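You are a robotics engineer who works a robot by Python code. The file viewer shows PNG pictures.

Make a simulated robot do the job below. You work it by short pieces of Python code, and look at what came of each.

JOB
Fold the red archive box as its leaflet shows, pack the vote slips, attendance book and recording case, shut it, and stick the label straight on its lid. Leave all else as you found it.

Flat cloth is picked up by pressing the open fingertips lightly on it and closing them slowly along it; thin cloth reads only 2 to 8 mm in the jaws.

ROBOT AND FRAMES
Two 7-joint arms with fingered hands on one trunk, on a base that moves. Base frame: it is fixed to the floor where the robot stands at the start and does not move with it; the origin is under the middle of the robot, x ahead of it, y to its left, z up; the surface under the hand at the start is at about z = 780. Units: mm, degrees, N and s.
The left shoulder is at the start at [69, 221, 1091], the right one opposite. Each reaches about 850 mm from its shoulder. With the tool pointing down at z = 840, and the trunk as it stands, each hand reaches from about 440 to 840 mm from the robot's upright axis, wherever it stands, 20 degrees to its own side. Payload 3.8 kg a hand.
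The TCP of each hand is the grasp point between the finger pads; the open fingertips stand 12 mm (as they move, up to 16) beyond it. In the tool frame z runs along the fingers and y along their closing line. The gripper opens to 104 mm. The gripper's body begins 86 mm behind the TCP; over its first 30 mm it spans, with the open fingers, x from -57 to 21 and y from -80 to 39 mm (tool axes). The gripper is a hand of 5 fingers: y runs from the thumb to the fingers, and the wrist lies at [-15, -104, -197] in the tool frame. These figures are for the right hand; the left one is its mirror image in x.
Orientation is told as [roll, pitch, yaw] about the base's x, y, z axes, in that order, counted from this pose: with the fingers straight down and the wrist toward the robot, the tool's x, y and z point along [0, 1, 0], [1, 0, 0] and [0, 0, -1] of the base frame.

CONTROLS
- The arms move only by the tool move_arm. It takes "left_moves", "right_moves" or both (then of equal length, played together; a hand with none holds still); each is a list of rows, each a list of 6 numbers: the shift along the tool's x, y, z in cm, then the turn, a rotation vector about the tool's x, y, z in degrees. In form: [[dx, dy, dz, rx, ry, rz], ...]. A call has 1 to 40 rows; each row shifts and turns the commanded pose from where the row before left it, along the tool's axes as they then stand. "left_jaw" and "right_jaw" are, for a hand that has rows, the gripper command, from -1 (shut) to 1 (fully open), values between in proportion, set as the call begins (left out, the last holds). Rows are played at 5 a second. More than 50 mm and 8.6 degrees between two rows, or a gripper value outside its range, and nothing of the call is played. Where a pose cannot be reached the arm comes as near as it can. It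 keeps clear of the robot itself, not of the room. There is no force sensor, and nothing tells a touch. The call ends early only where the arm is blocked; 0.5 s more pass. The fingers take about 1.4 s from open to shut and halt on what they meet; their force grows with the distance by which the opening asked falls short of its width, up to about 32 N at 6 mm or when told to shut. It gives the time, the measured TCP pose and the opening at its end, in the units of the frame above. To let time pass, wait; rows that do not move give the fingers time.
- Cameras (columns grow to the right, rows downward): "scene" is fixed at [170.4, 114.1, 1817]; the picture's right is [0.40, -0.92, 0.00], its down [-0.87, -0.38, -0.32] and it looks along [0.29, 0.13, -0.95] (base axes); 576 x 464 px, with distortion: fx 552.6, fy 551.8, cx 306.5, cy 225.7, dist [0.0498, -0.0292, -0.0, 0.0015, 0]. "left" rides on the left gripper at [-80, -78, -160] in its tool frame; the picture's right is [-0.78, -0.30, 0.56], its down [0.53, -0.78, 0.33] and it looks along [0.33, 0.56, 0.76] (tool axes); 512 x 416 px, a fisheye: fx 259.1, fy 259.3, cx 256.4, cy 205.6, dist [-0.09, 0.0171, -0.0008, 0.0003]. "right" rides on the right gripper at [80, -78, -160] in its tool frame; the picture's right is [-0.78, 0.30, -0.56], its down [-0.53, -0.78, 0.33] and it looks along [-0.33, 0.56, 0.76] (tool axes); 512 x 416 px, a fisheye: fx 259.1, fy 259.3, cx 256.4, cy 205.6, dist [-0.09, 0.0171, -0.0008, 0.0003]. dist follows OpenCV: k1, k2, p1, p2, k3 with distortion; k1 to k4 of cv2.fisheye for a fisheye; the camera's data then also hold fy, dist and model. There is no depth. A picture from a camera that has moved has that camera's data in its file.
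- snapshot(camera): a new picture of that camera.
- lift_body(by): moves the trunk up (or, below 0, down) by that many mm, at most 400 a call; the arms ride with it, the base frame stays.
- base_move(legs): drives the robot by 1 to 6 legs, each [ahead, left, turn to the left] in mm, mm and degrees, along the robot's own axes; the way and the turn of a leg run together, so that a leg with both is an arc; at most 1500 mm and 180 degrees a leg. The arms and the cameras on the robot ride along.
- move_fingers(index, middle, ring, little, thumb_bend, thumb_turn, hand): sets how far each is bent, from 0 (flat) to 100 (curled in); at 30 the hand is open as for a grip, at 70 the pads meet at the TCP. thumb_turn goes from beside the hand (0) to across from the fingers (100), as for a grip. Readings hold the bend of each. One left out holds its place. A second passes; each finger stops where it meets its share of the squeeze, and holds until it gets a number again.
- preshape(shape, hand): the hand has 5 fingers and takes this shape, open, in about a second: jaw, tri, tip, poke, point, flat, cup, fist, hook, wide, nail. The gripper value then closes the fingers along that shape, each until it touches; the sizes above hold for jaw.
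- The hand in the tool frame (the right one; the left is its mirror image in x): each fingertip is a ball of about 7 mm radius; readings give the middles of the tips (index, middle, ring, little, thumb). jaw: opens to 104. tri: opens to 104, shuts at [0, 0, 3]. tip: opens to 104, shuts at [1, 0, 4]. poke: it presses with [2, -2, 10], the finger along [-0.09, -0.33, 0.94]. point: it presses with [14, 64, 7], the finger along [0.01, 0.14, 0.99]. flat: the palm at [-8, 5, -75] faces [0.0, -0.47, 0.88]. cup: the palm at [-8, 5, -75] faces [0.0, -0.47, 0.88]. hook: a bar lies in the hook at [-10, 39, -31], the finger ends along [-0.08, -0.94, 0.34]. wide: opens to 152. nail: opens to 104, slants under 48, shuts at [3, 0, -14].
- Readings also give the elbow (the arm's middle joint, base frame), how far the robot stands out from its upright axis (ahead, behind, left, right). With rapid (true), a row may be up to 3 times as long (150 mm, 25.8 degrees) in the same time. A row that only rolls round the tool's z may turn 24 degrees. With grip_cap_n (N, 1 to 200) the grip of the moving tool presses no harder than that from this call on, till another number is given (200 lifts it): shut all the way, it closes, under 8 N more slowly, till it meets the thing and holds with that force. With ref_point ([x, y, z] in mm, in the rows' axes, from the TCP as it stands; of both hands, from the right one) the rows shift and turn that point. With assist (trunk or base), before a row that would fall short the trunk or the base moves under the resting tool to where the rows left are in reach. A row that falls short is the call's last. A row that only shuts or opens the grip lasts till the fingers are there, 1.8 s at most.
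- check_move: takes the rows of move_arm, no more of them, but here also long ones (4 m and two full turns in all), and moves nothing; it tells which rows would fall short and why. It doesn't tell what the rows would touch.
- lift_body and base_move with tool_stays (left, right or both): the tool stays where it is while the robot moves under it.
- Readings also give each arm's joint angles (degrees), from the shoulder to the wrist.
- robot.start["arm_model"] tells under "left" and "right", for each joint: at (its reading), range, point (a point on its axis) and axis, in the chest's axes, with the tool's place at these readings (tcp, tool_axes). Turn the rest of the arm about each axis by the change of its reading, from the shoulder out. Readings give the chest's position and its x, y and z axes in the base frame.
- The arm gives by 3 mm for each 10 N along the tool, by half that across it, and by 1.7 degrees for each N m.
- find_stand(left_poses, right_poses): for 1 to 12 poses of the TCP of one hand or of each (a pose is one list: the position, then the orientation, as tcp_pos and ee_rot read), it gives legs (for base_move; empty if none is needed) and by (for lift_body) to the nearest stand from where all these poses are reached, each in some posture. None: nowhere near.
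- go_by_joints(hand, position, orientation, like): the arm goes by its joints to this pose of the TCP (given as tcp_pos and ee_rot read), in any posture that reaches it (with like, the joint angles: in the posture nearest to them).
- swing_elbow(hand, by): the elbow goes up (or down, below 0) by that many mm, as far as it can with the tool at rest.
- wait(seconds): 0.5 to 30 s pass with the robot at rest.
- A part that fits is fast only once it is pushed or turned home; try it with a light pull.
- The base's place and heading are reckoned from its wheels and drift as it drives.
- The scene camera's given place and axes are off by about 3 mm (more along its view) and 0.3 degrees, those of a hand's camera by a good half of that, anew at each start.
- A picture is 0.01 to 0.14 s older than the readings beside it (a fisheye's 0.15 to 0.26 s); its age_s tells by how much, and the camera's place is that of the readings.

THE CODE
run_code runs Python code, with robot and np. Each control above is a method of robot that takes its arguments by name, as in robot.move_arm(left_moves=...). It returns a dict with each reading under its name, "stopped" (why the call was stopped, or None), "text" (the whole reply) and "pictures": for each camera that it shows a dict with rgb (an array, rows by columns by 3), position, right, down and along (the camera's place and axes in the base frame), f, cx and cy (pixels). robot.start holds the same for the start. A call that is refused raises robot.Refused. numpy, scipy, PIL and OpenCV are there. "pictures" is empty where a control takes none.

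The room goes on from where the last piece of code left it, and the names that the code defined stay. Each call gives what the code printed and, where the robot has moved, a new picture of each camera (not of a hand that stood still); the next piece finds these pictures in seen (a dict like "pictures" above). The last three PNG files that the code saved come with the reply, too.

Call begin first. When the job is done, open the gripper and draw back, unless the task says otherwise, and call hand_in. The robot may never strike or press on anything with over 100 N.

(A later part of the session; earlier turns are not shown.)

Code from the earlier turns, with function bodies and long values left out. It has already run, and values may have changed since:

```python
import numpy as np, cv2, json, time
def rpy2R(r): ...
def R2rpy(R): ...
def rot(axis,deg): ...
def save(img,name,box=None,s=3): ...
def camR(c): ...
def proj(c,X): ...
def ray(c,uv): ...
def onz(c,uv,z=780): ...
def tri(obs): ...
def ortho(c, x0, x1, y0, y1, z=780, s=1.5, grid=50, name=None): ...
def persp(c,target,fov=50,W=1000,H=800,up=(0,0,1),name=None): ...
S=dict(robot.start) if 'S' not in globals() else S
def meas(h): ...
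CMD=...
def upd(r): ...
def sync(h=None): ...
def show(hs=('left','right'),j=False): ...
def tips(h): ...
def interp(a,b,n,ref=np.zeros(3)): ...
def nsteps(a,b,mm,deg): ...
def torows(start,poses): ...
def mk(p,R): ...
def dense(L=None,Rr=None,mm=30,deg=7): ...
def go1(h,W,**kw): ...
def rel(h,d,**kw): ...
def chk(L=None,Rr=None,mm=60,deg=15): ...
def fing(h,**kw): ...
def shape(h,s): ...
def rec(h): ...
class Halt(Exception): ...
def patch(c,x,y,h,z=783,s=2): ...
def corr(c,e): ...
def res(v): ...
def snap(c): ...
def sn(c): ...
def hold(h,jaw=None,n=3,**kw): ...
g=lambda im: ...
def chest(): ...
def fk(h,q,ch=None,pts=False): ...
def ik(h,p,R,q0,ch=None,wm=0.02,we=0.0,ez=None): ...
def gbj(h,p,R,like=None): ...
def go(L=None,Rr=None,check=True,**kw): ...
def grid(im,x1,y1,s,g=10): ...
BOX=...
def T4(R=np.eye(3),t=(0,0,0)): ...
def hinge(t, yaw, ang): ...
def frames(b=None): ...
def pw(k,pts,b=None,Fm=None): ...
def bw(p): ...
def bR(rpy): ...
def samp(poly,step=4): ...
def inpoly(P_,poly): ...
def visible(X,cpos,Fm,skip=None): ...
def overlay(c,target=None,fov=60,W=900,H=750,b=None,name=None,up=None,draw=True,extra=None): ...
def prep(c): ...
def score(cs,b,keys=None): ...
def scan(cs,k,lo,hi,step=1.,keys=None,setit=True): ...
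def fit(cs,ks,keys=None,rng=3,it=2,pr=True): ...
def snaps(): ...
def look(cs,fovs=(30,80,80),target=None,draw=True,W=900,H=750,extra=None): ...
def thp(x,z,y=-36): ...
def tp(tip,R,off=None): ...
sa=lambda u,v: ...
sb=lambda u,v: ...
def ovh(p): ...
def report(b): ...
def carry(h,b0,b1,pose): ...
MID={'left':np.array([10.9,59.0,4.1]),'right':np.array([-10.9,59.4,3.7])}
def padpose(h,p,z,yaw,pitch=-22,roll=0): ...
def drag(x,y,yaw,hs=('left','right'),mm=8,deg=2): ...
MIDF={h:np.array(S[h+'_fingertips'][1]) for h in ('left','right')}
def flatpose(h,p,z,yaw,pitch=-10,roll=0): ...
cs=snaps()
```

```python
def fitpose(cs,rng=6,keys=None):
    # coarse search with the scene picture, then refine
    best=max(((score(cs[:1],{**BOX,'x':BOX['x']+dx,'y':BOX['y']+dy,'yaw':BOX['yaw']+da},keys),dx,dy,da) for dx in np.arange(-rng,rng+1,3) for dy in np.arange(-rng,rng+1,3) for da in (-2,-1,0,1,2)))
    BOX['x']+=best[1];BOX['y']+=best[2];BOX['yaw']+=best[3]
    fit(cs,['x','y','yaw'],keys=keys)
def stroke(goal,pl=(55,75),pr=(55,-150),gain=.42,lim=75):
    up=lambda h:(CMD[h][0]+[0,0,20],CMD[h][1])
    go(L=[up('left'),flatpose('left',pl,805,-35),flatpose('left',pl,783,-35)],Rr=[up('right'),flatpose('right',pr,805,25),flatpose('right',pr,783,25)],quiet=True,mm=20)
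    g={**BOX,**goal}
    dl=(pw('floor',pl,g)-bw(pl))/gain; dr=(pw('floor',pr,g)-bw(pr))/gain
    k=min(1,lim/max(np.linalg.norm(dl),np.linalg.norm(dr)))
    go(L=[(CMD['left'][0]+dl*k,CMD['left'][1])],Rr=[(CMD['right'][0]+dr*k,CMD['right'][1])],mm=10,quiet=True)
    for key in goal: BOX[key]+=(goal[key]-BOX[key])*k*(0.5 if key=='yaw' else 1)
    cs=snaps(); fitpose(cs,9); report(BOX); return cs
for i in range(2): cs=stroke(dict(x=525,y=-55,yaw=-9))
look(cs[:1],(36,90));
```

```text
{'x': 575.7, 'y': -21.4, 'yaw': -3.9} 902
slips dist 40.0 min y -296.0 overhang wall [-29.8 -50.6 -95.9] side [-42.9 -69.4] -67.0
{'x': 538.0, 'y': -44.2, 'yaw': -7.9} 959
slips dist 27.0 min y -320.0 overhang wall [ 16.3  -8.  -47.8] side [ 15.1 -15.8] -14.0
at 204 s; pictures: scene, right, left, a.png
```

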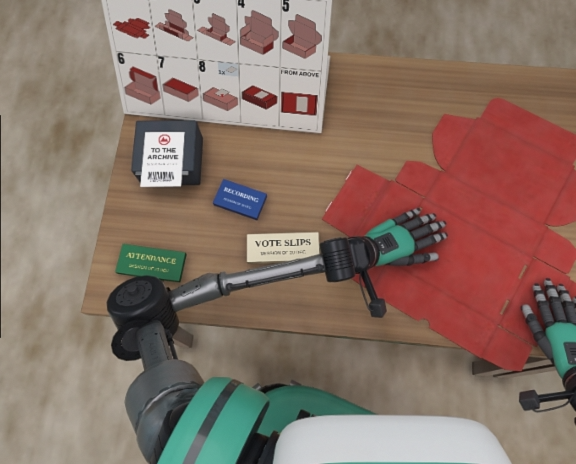

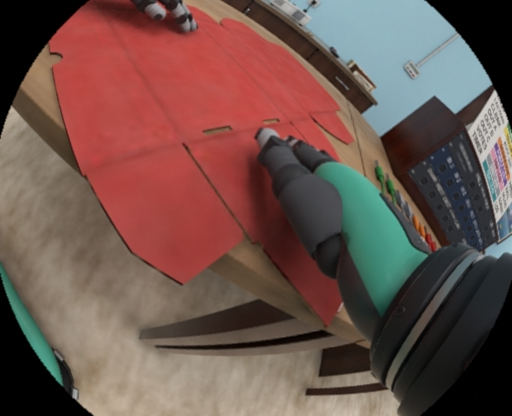

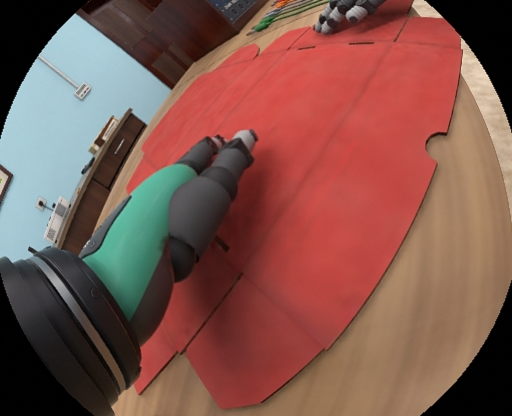

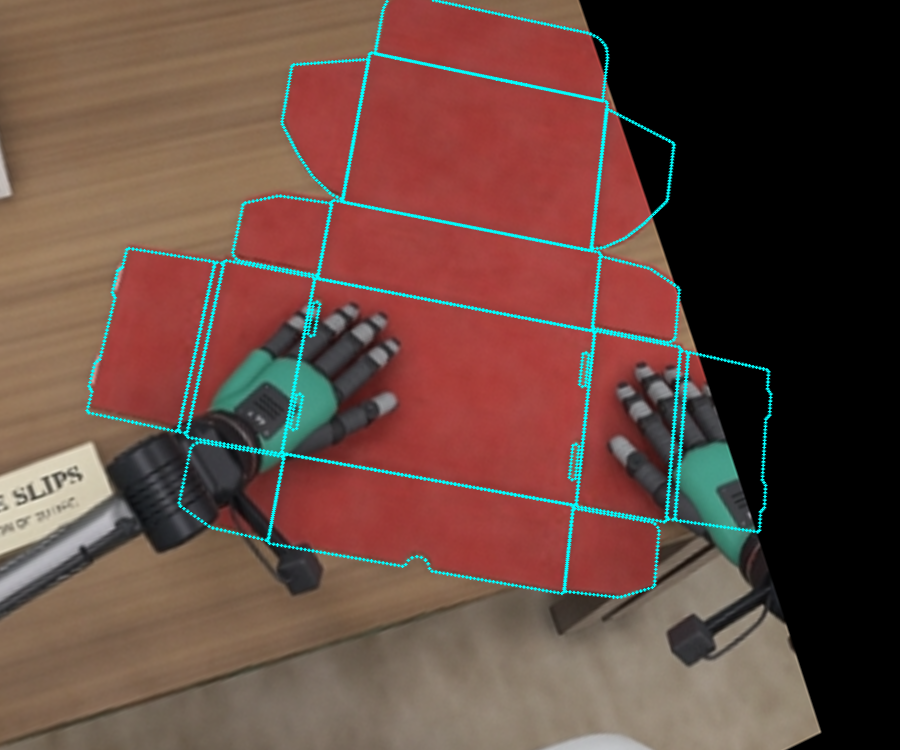

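```python
cs=stroke(dict(x=524,y=-50,yaw=-10))
go(L=[(CMD['left'][0]+[0,0,90],CMD['left'][1])],Rr=[(CMD['right'][0]+[0,0,90],CMD['right'][1])],quiet=True)
def hpose(p,z,yaw,pitch=0,roll=0):
    q=bw(p); q[2]=z; return (q,bR([roll,pitch,yaw]))
go(L=[hpose((22,48),880,-65)],Rr=[hpose((-100,-140),880,20)])
shape('left','jaw'); shape('right','nail'); hold('right',-0.25); fing('right',index=0); hold('left',1)
go(L=[hpose((22,48),805,-65)],quiet=True); go(L=[hpose((22,48),787,-65)],mm=6); show(j=True)
print(S['right_fingertips'])
cs=snaps(); fitpose(cs,3); report(BOX); look(cs,(36,90));
```

```text
{'x': 515.7, 'y': -52.9, 'yaw': -11.3} 991
slips dist 23.0 min y -330.0 overhang wall [ 42.2  14.9 -19.9] side [51.3 16.6] 17.0
CHECK 5 right hand would fall short: row 1, 2, 3, 4, 5 (row 1: joint 4 at its end (1 is at the shoulder); short by 8.0 mm and 1.0 degrees; the last pose is in reach with the trunk moved by 50.0 mm; with assist the robot looks for a place from which the rows are in reach)
left 
Traceback (most recent call last):
  File "code36", line 6, in <module>
    go(L=[hpose((22,48),880,-65)],Rr=[hpose((-100,-140),880,20)])
    ~~^^^^^^^^^^^^^^^^^^^^^^^^^^^^^^^^^^^^^^^^^^^^^^^^^^^^^^^^^^^
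Halt: would fall short
at 208 s; pictures: scene, right, left
```

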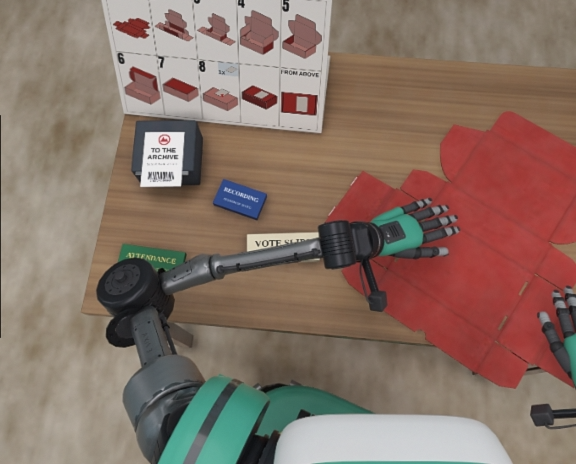

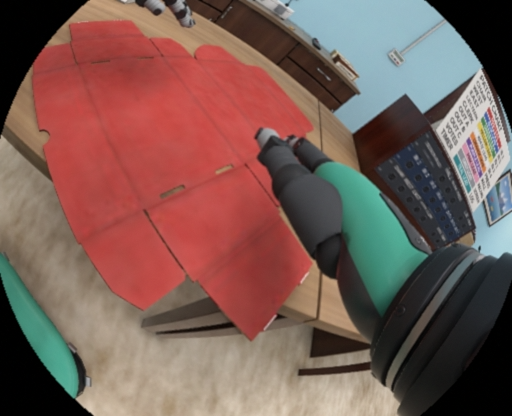

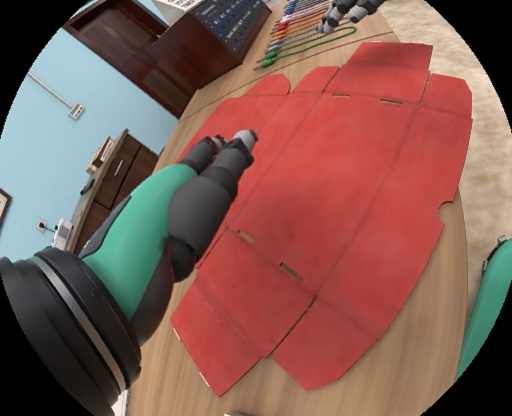

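```python
def lift(by,**kw):
    r=upd(robot.lift_body(by=by,**kw)); sync(); print(S['chest position'],S['chest axes'][0],S['trunk travel left (down, up)']); show(j=True)
lift(110)
go(L=[hpose((22,48),900,-65)],Rr=[hpose((-100,-140),880,20)])
shape('left','jaw'); shape('right','nail'); hold('right',-0.25); fing('right',index=0); hold('left',1)
go(L=[hpose((22,48),805,-65)],quiet=True); go(L=[hpose((22,48),787,-65)],mm=6); show(j=True)
print(S['right_fingertips'])
cs=snaps(); fitpose(cs,3); report(BOX); look(cs,(36,90));
```

```text
[-6.5, -1.8, 1211.7] [0.9967, 0.0, -0.0811] [-285.0, 171.0]
left [493.4  63.6 947.2] [ -0.4  -9.8 -42.8] err [0. 0. 0.] [0. 0. 0.] gap 96.2 [1.0, 1.0, 0.0, 0.0, 70.0, 0.0] [42.8, 43.1, -45.2, 114.9, 51.0, -60.6, 10.5]
right [ 427.7 -235.1  943.3] [ 0.3 -9.5 16.9] err [0. 0. 0.] [0. 0. 0.] gap 0.0 [0.0, 0.0, 1.0, 0.0, 71.0, 0.0] [37.7, 87.6, -50.9, 135.7, 41.4, -42.4, 49.9]
left [548.7  -6.4 900.2] [  0.   -0.2 -76.4] err [2.  3.7 0.2] [-0.2 -0.  -0.1] gap 96.2 [1.0, 1.0, 0.0, 0.0, 70.0, 0.0] 
right [ 390.9 -170.9  879.9] [-0.4 -0.4  8.6] err [ 0.7 -0.4 -0.1] [-0.3 -0.5 -0.1] gap 0.0 [0.0, 0.0, 1.0, 0.0, 71.0, 0.0] 
left [548.5  -9.4 792.8] [  0.5  -1.  -76.3] err [1.8 0.7 5.8] [-0.9 -0.7  0. ] gap 100.8 [31.0, 31.0, 30.0, 33.0, 30.0, 97.0] 
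left [548.5  -9.4 792.8] [  0.5  -1.  -76.3] err [1.8 0.7 5.8] [-0.9 -0.7  0. ] gap 100.8 [31.0, 31.0, 30.0, 33.0, 30.0, 97.0] [52.9, 14.7, -55.9, 61.6, 73.0, -58.7, -49.3]
right [ 387.8 -169.4  879.7] [-0.4 -0.4  8.6] err [-2.4  1.1 -0.3] [-0.3 -0.5 -0.1] gap 109.7 [0.0, 93.0, 95.0, 96.0, 45.0, 99.0] [34.7, 67.2, -56.4, 136.6, 27.0, -68.4, 61.0]
[[12.4, 96.6, -24.7], [-9.4, -4.5, -47.1], [-25.8, -7.4, -56.5], [-36.1, -9.6, -60.8], [2.5, -27.1, -15.2]]
{'x': 515.1, 'y': -53.4, 'yaw': -11.5} 1026
slips dist 23.0 min y -331.0 overhang wall [ 43.   15.6 -18.9] side [52.8 17.9] 19.0
at 221 s; pictures: scene, right, left, a.png, b.png, c.png
```

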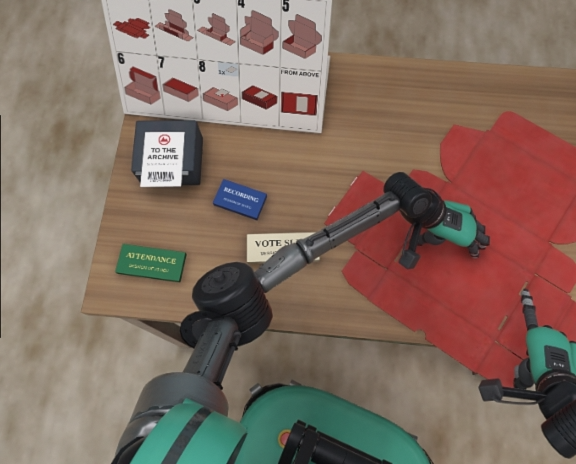

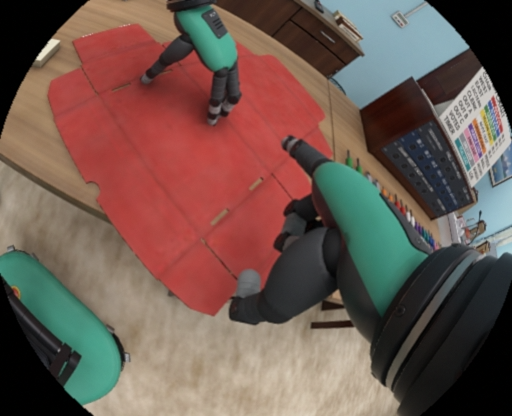

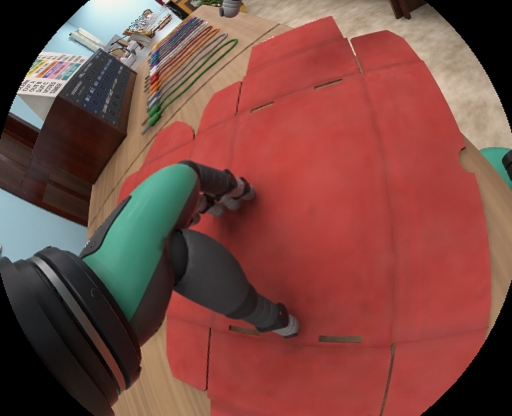

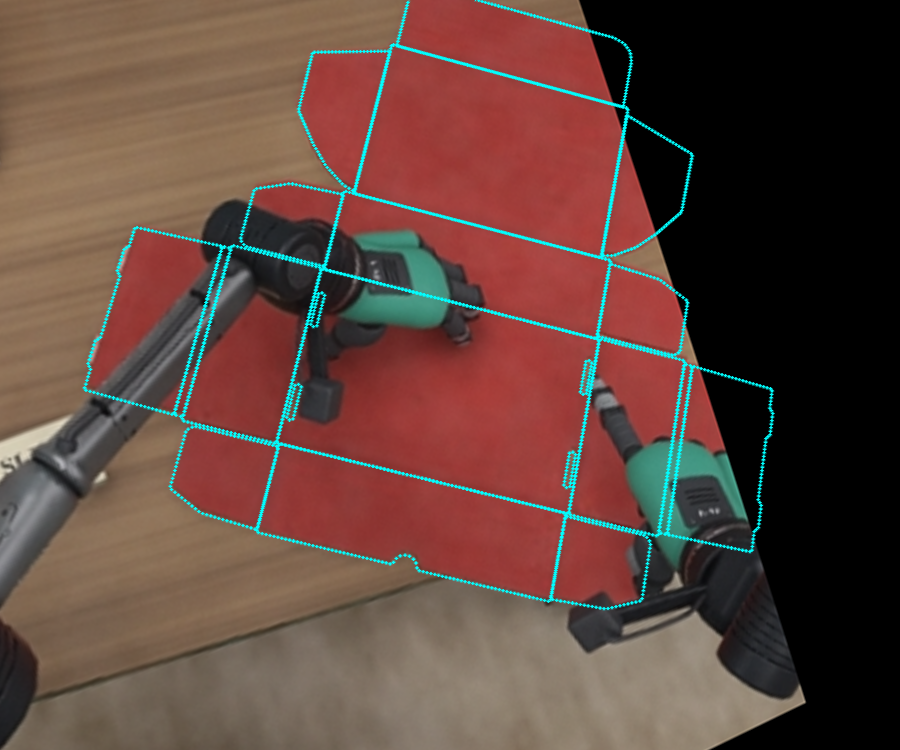

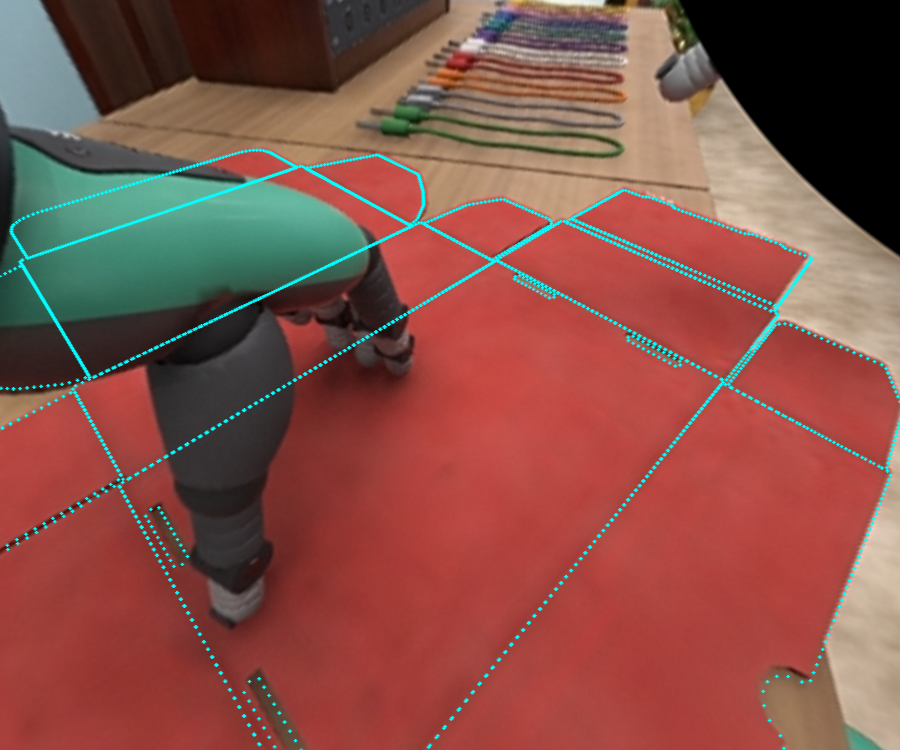

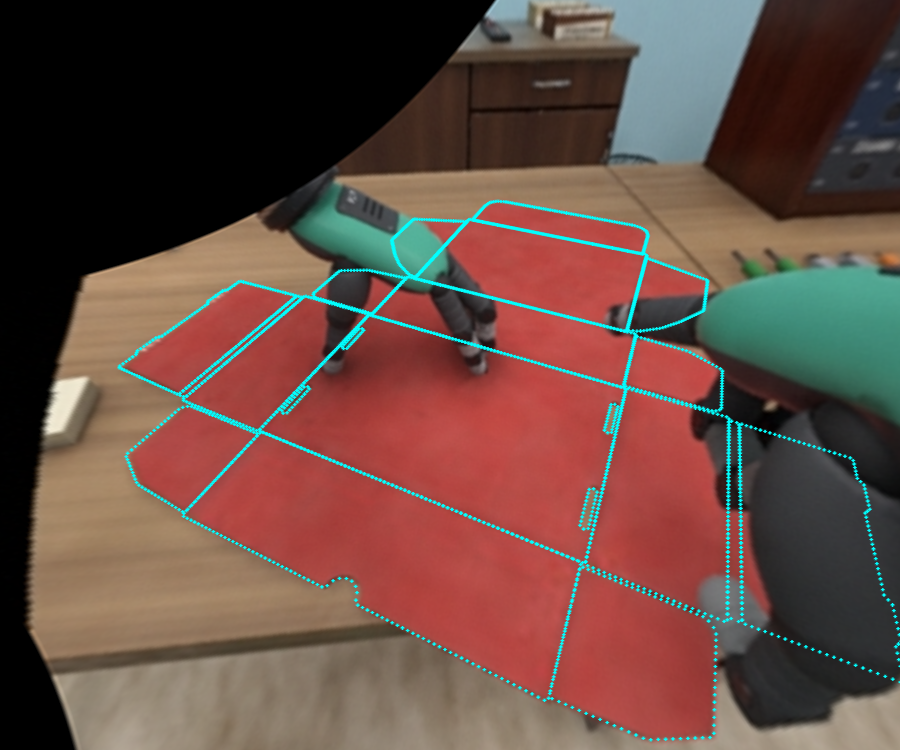

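```python
TH=np.array(S['right_fingertips'][4])
def pp(k,pt,**ang): return pw(k,pt,{**BOX,**ang})
Ra=bR([0,-25,25])
p0=pp('F',(95,104,-13),F=0); print(p0)
go(Rr=[tp(p0+[0,0,70],Ra),tp(p0,Ra)],mm=20); show(['right'],True); print(tips('right'))
overlay(snap('right'),pp('F',(60,104,0)),fov=60,name='a.png')
go(Rr=[tp(pp('F',(59,104,-13),F=0),Ra)],mm=8)
W=[tp(pp('F',(58,104-a/4,-8.3),F=a),bR([0,-25+a/4,25-a/6])) for a in range(0,61,10)]
go(Rr=W,mm=6); print(tips('right')[4])
cs=snaps(); print(scan(cs,'F',0,90,keys=['F'])); fit(cs,['x','y','yaw','F','eFL','eFR'])
overlay(cs[1],pp('F',(40,40,0)),fov=70,name='b.png');overlay(cs[2],pp('F',(40,40,0)),fov=80,name='c.png');
```

```text
[ 327.2 -121.2  767.7]
right [ 360.2 -117.4  763.7] [ -0.2 -25.5  13.7] err [ 2.3 -1.  -1.7] [-0.1 -0.5  0.2] gap 109.7 [0.0, 93.0, 95.0, 96.0, 45.0, 99.0] 
right [ 360.2 -117.4  763.7] [ -0.2 -25.5  13.7] err [ 2.3 -1.  -1.7] [-0.1 -0.5  0.2] gap 109.7 [0.0, 93.0, 95.0, 96.0, 45.0, 99.0] [10.0, 56.1, -66.8, 122.5, -43.0, -50.2, 91.1]
[[ 431.6  -87.1  827.5]
 [ 338.7 -132.1  804.3]
 [ 336.1 -149.6  811.6]
 [ 334.8 -160.5  814.6]
 [ 329.5 -122.3  765.7]]
right [ 395.3 -124.   765.9] [ -0.2 -25.5  13.7] err [ 2.1 -0.4  0.5] [-0.1 -0.5  0.2] gap 109.7 [0.0, 93.0, 95.0, 96.0, 45.0, 99.0] 
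right [ 414.7 -120.1  816. ] [  0.  -10.3   3.8] err [-2.6 -1.1 -0.5] [ 0.  -0.3  0.3] gap 111.7 [0.0, 93.0, 95.0, 96.0, 42.0, 100.0] 
[ 383.3 -121.5  825.3]
(np.float64(49.0), np.float64(67.89372248039183))
{'x': 518.3, 'y': -56.3, 'yaw': -11.0, 'F': 46.4, 'eFL': -2.2, 'eFR': 6.9} 700
at 229 s; pictures: scene, right, left, a.png, b.png, c.png
```

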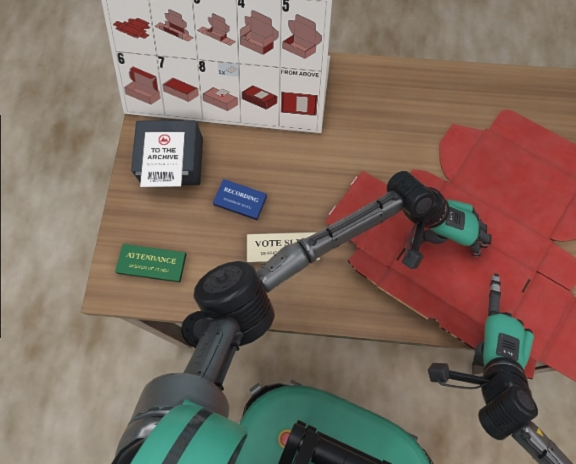

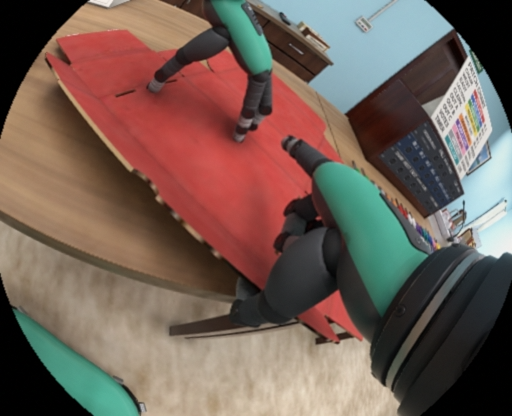

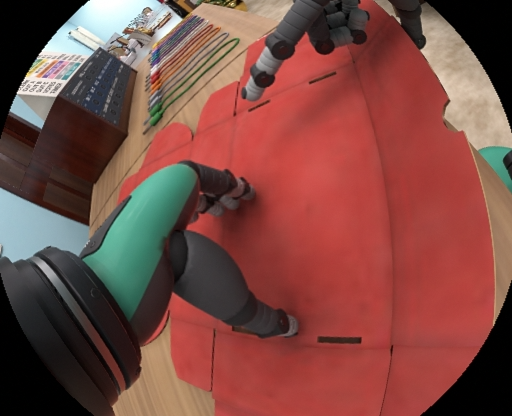

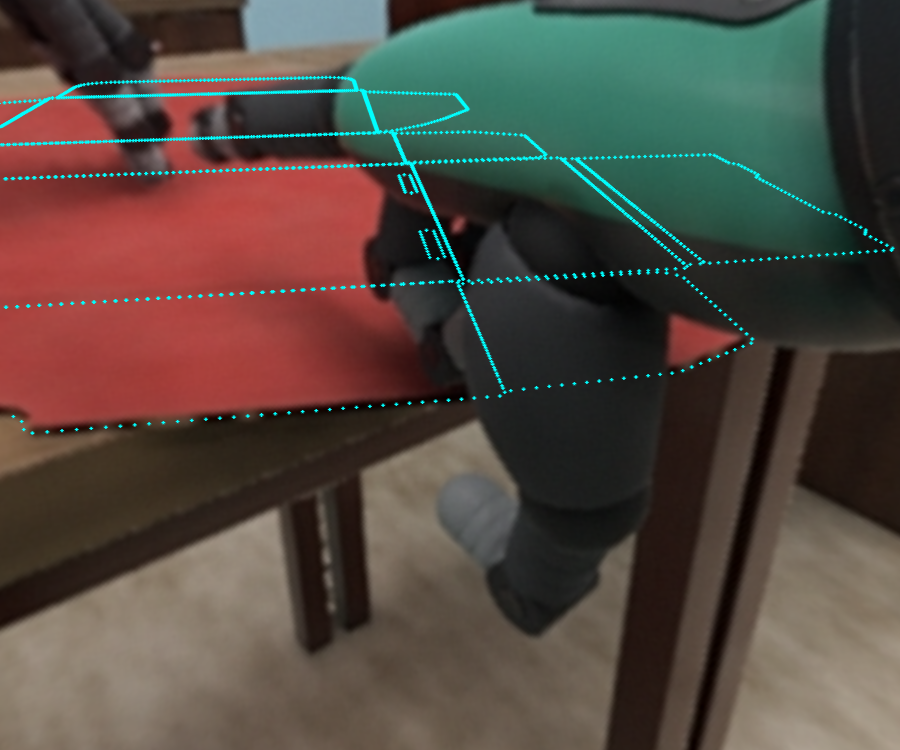

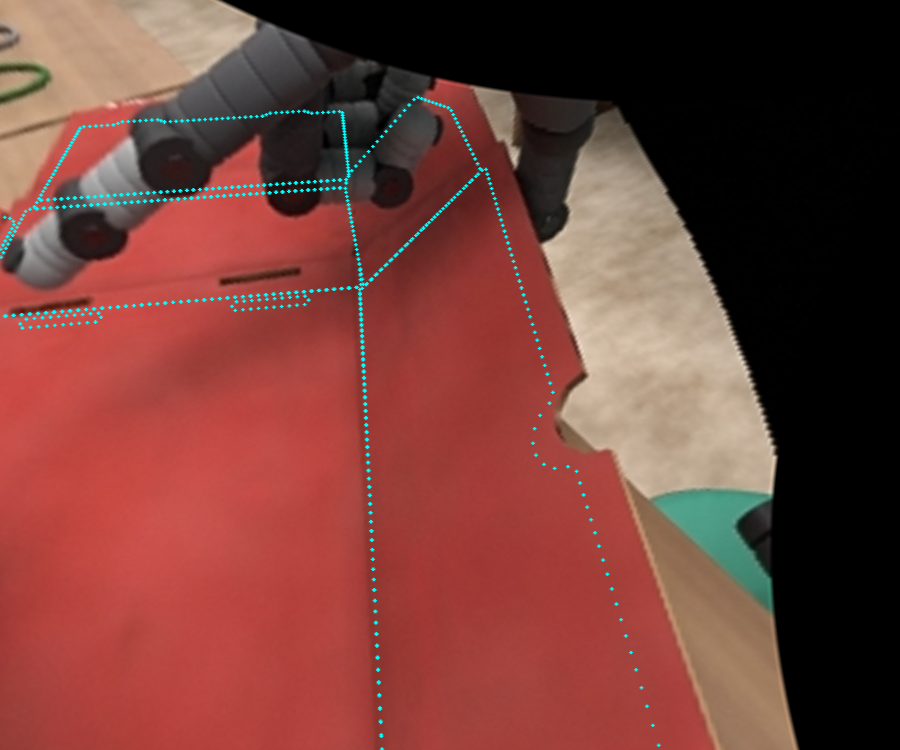

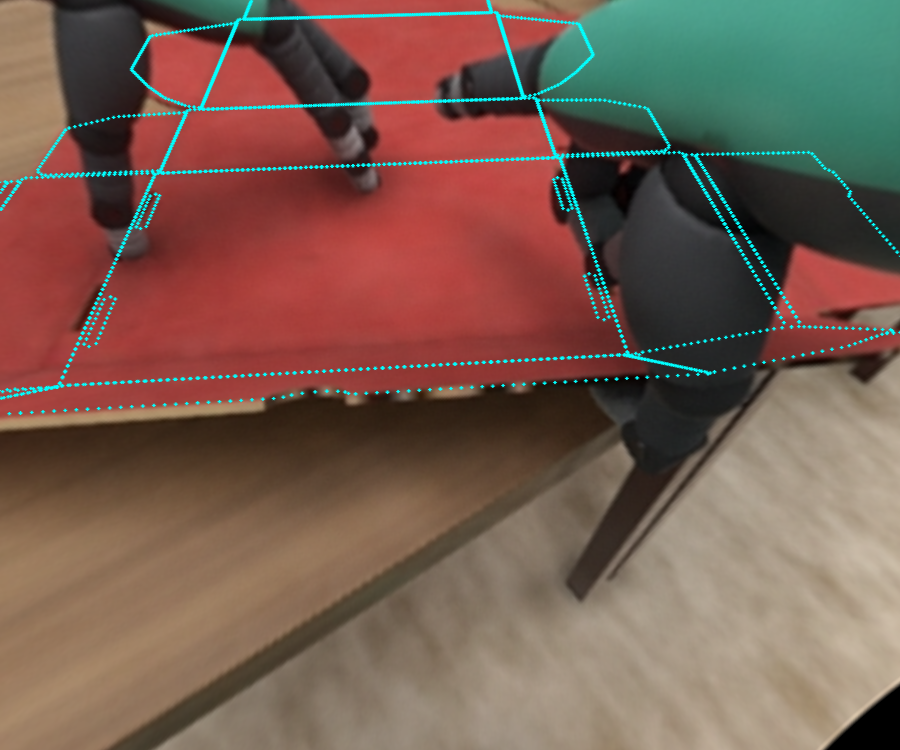

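```python
show(); print(S['left_fingertips'],tips('left')[:,2],S['right_fingertips'][4])
best=[]
for pit in range(0,16,2):
  for Fa in range(10,56,4):
    b={**BOX,'x':515.1,'y':-53.4,'yaw':-11.5,'pitch':pit,'z':780.7+75.5*np.sin(np.radians(pit)),'F':Fa,'B':pit,'eFL':0,'eFR':0}
    best.append((score(cs,b),pit,Fa))
print(sorted(best)[-4:]); _,pit,Fa=max(best)
BOX.update(x=515.1,y=-53.4,yaw=-11.5,pitch=pit,z=780.7+75.5*np.sin(np.radians(pit)),F=Fa,B=pit,eFL=0,eFR=0)
fit(cs,['x','y','z','yaw','pitch','roll','F','B','SL','SR','eFL','eFR'],it=3)
look(cs,(36,100));
```

```text
left [549.7 -10.2 797.1] [  0.7  -0.2 -76. ] err [ 3.  -0.1 10.1] [-0.  -0.7  0.3] gap 93.9 [31.0, 29.0, 30.0, 31.0, 37.0, 97.0] 
right [ 414.7 -120.1  816. ] [  0.  -10.3   3.8] err [-2.6 -1.1 -0.5] [ 0.  -0.3  0.3] gap 111.7 [0.0, 93.0, 95.0, 96.0, 42.0, 100.0] 
[[-6.2, 57.5, 3.3], [11.8, 60.6, 4.1], [26.8, 59.6, -0.2], [43.1, 55.6, -19.7], [-0.2, -60.1, 1.3]] [793.9 793.4 797.8 817.5 795.6] [0.7, -29.2, -14.8]
[(np.float64(562.4893406075428), 2, 46), (np.float64(568.4815899481528), 6, 42), (np.float64(586.7812346760286), 4, 38), (np.float64(606.676231426947), 4, 42)]
{'x': 518.8, 'y': -56.4, 'z': 786.2, 'yaw': -11.1, 'pitch': 3.4, 'roll': -0.6, 'F': 37.6, 'B': 3.1, 'SL': 0.3, 'SR': -5.8, 'eFL': 0.0, 'eFR': 3.5} 867
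at 229 s; pictures: a.png, b.png, c.png
```

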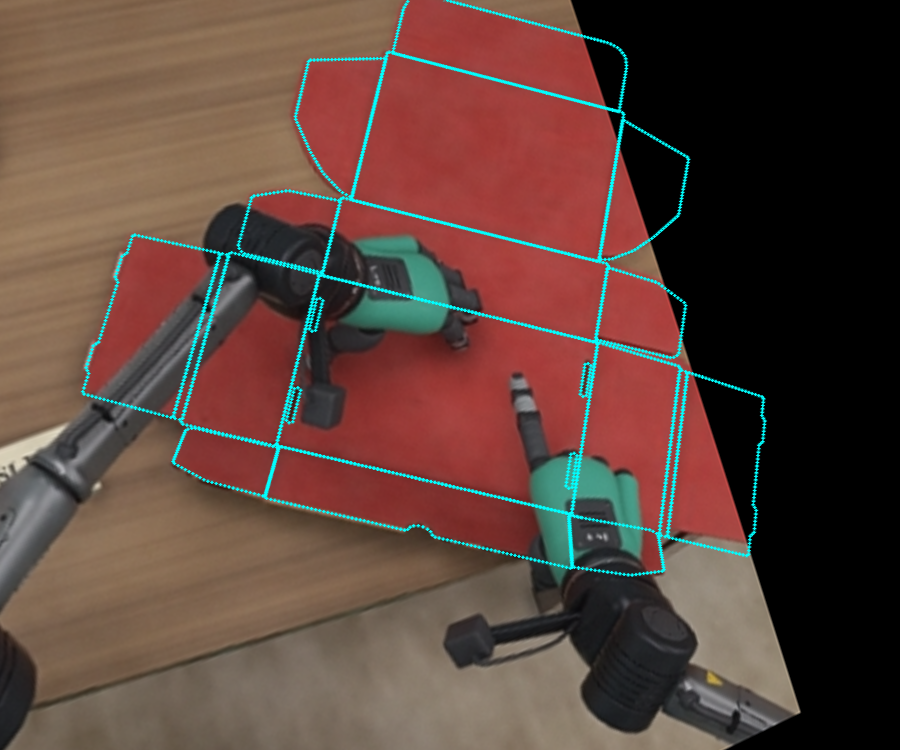

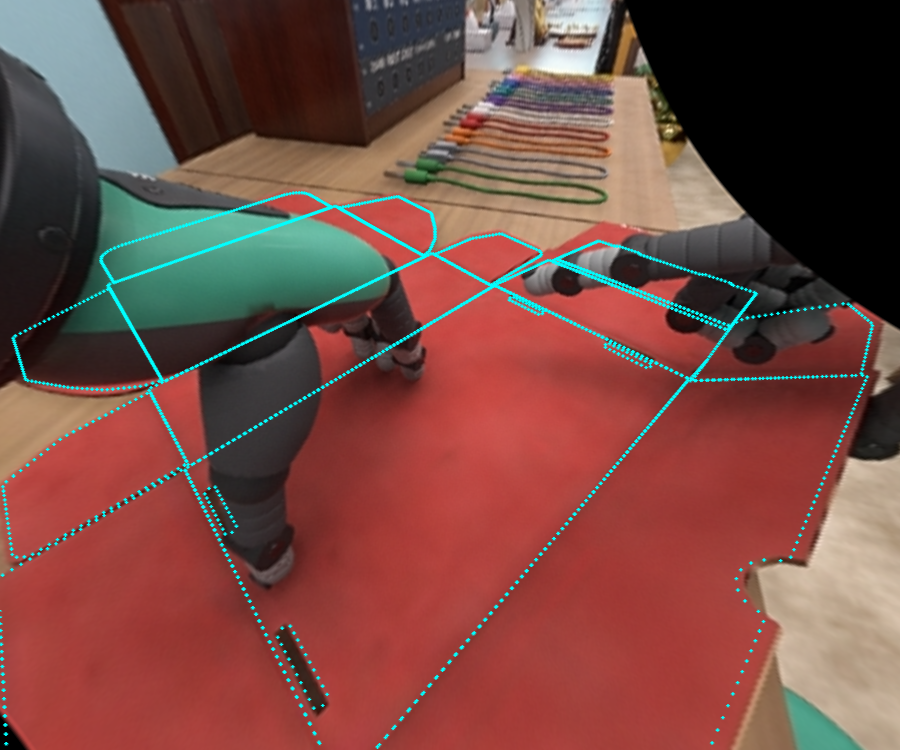

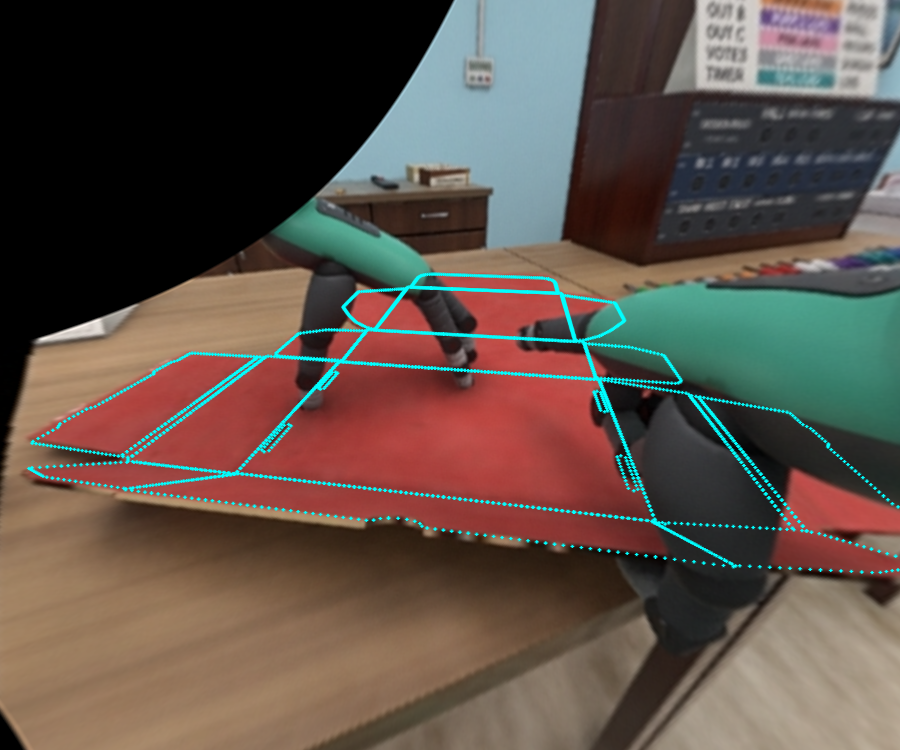

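```python
rel('right',[-15,3,-25],mm=6,quiet=True); rel('right',[-35,7,-15],mm=8)
def flat(): BOX.update(z=780.7,pitch=0,roll=0)
flat(); BOX.update(B=0,SL=0,SR=0,eFL=0,eFR=0,F=15)
cs=snaps(); print(scan(cs,'F',0,60,keys=['F'])); fit(cs,['x','y','yaw','F','eFL','eFR']); show()
look(cs,(36,100));
```

```text
right [ 370.5 -108.9  776.9] [  0.  -10.3   3.7] err [3.2 0.1 0.4] [ 0.  -0.3  0.2] gap 109.4 [0.0, 93.0, 95.0, 96.0, 45.0, 99.0] 
(np.float64(15.0), np.float64(99.5357558501701))
{'x': 516.8, 'y': -53.7, 'yaw': -10.9, 'F': 16.6, 'eFL': -0.3, 'eFR': -0.0} 885
left [550.3 -11.  794.6] [  0.7  -1.3 -76.3] err [ 3.6 -0.9  7.6] [-1.1 -1.   0. ] gap 91.8 [31.0, 30.0, 30.0, 31.0, 38.0, 97.0] 
right [ 370.5 -108.9  776.9] [  0.  -10.3   3.7] err [3.2 0.1 0.4] [ 0.  -0.3  0.2] gap 109.4 [0.0, 93.0, 95.0, 96.0, 45.0, 99.0]
at 234 s; pictures: scene, right, left, a.png, b.png, c.png
```

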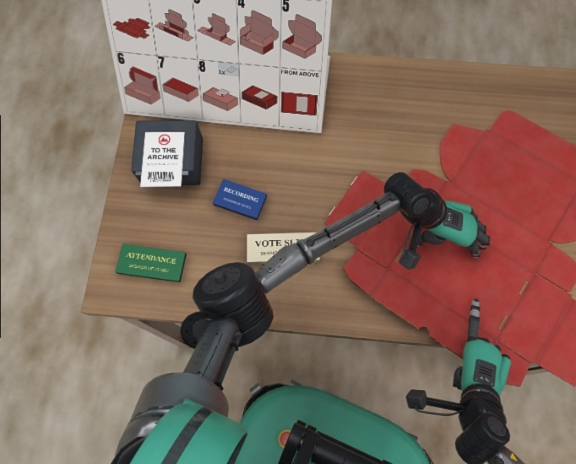

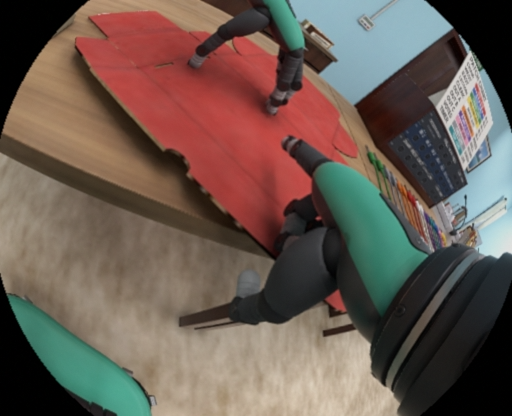

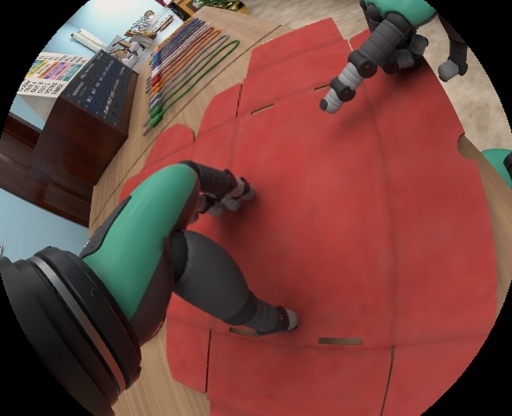

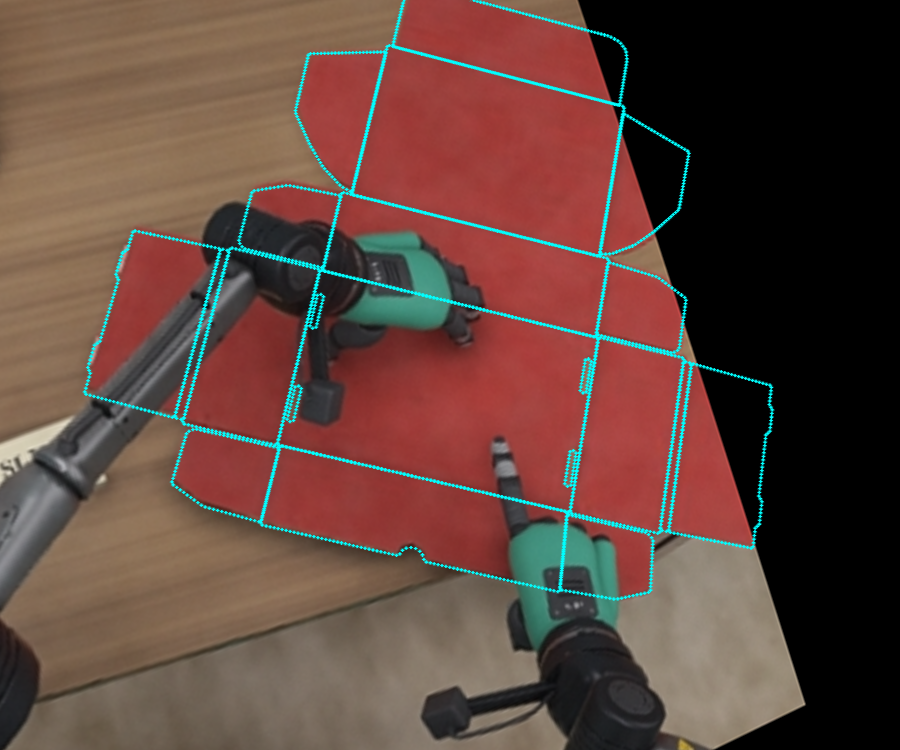

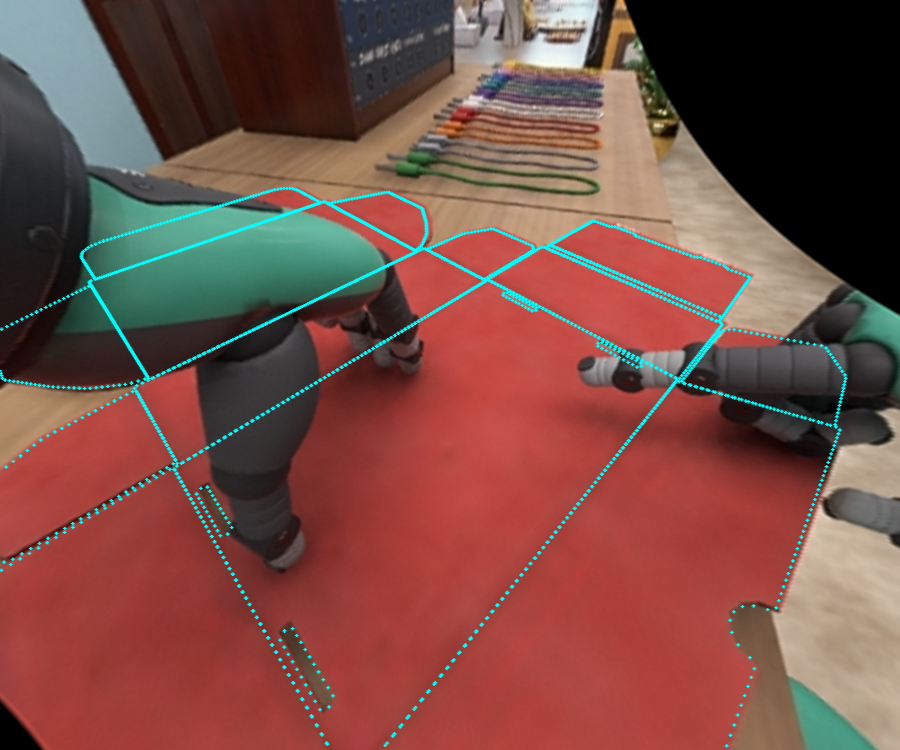

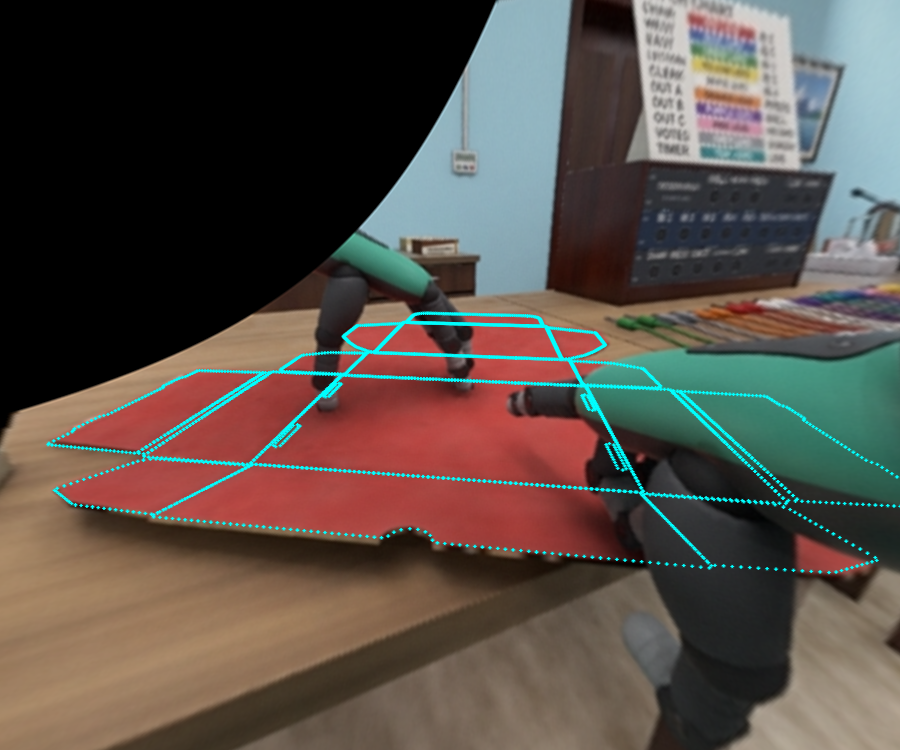

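```python
go(Rr=[tp(pp('F',(95,104,-13),F=8),bR([0,-25,20]))],mm=10,quiet=True)
rel('left',[0,0,20],quiet=True); hold('left',1)
go(L=[hpose((-15,35),805,-88)],quiet=True); go(L=[hpose((-15,35),787,-88)],mm=6); show(['left'],True)
cs=snaps(); print(scan(cs,'F',0,60,keys=['F'])); fit(cs,['x','y','yaw','F'])
go(Rr=[tp(pp('F',(59,100,-12),F=12),bR([0,-25,20]))],mm=8,quiet=True)
W=[tp(pp('F',(58,100-a/4,-8.3),F=a),bR([0,min(-25+a/4,-3),20-a/4.5])) for a in range(15,91,15)]
go(Rr=W,mm=7); print(tips('right')[4]); show(['left'])
cs=snaps(); print(scan(cs,'F',40,120,keys=['F'])); fit(cs,['x','y','yaw','F','eFL','eFR'],rng=5)
look(cs,(36,100));
```

```text
left [510.6 -18.1 793.2] [  0.5  -0.8 -98.9] err [ 2.  -1.6  6.2] [-0.9 -0.4 -0. ] gap 95.4 [31.0, 31.0, 30.0, 31.0, 33.0, 97.0] 
left [510.6 -18.1 793.2] [  0.5  -0.8 -98.9] err [ 2.  -1.6  6.2] [-0.9 -0.4 -0. ] gap 95.4 [31.0, 31.0, 30.0, 31.0, 33.0, 97.0] [53.9, 12.0, -56.2, 58.1, 80.4, -70.3, -71.1]
(np.float64(14.0), np.float64(171.35287394988785))
{'x': 516.6, 'y': -53.6, 'yaw': -10.9, 'F': 14.0} 791
right [ 444.1 -121.1  826. ] [  0.3  -3.3 -10.7] err [-2.5  0.5  1.1] [ 0.2 -0.4  0.2] gap 111.6 [0.0, 93.0, 95.0, 96.0, 42.0, 100.0] 
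[ 415.2 -116.   838.5]
left [511.9 -17.5 792.7] [  0.5  -0.8 -98.5] err [ 3.3 -1.   5.7] [-0.9 -0.4  0.4] gap 96.8 [31.0, 29.0, 30.0, 31.0, 33.0, 97.0] 
(np.float64(85.0), np.float64(89.17526405059637))
{'x': 521.5, 'y': -54.3, 'yaw': -10.6, 'F': 80.7, 'eFL': -0.3, 'eFR': -0.5} 1016
at 247 s; pictures: scene, right, left, a.png, b.png, c.png
```

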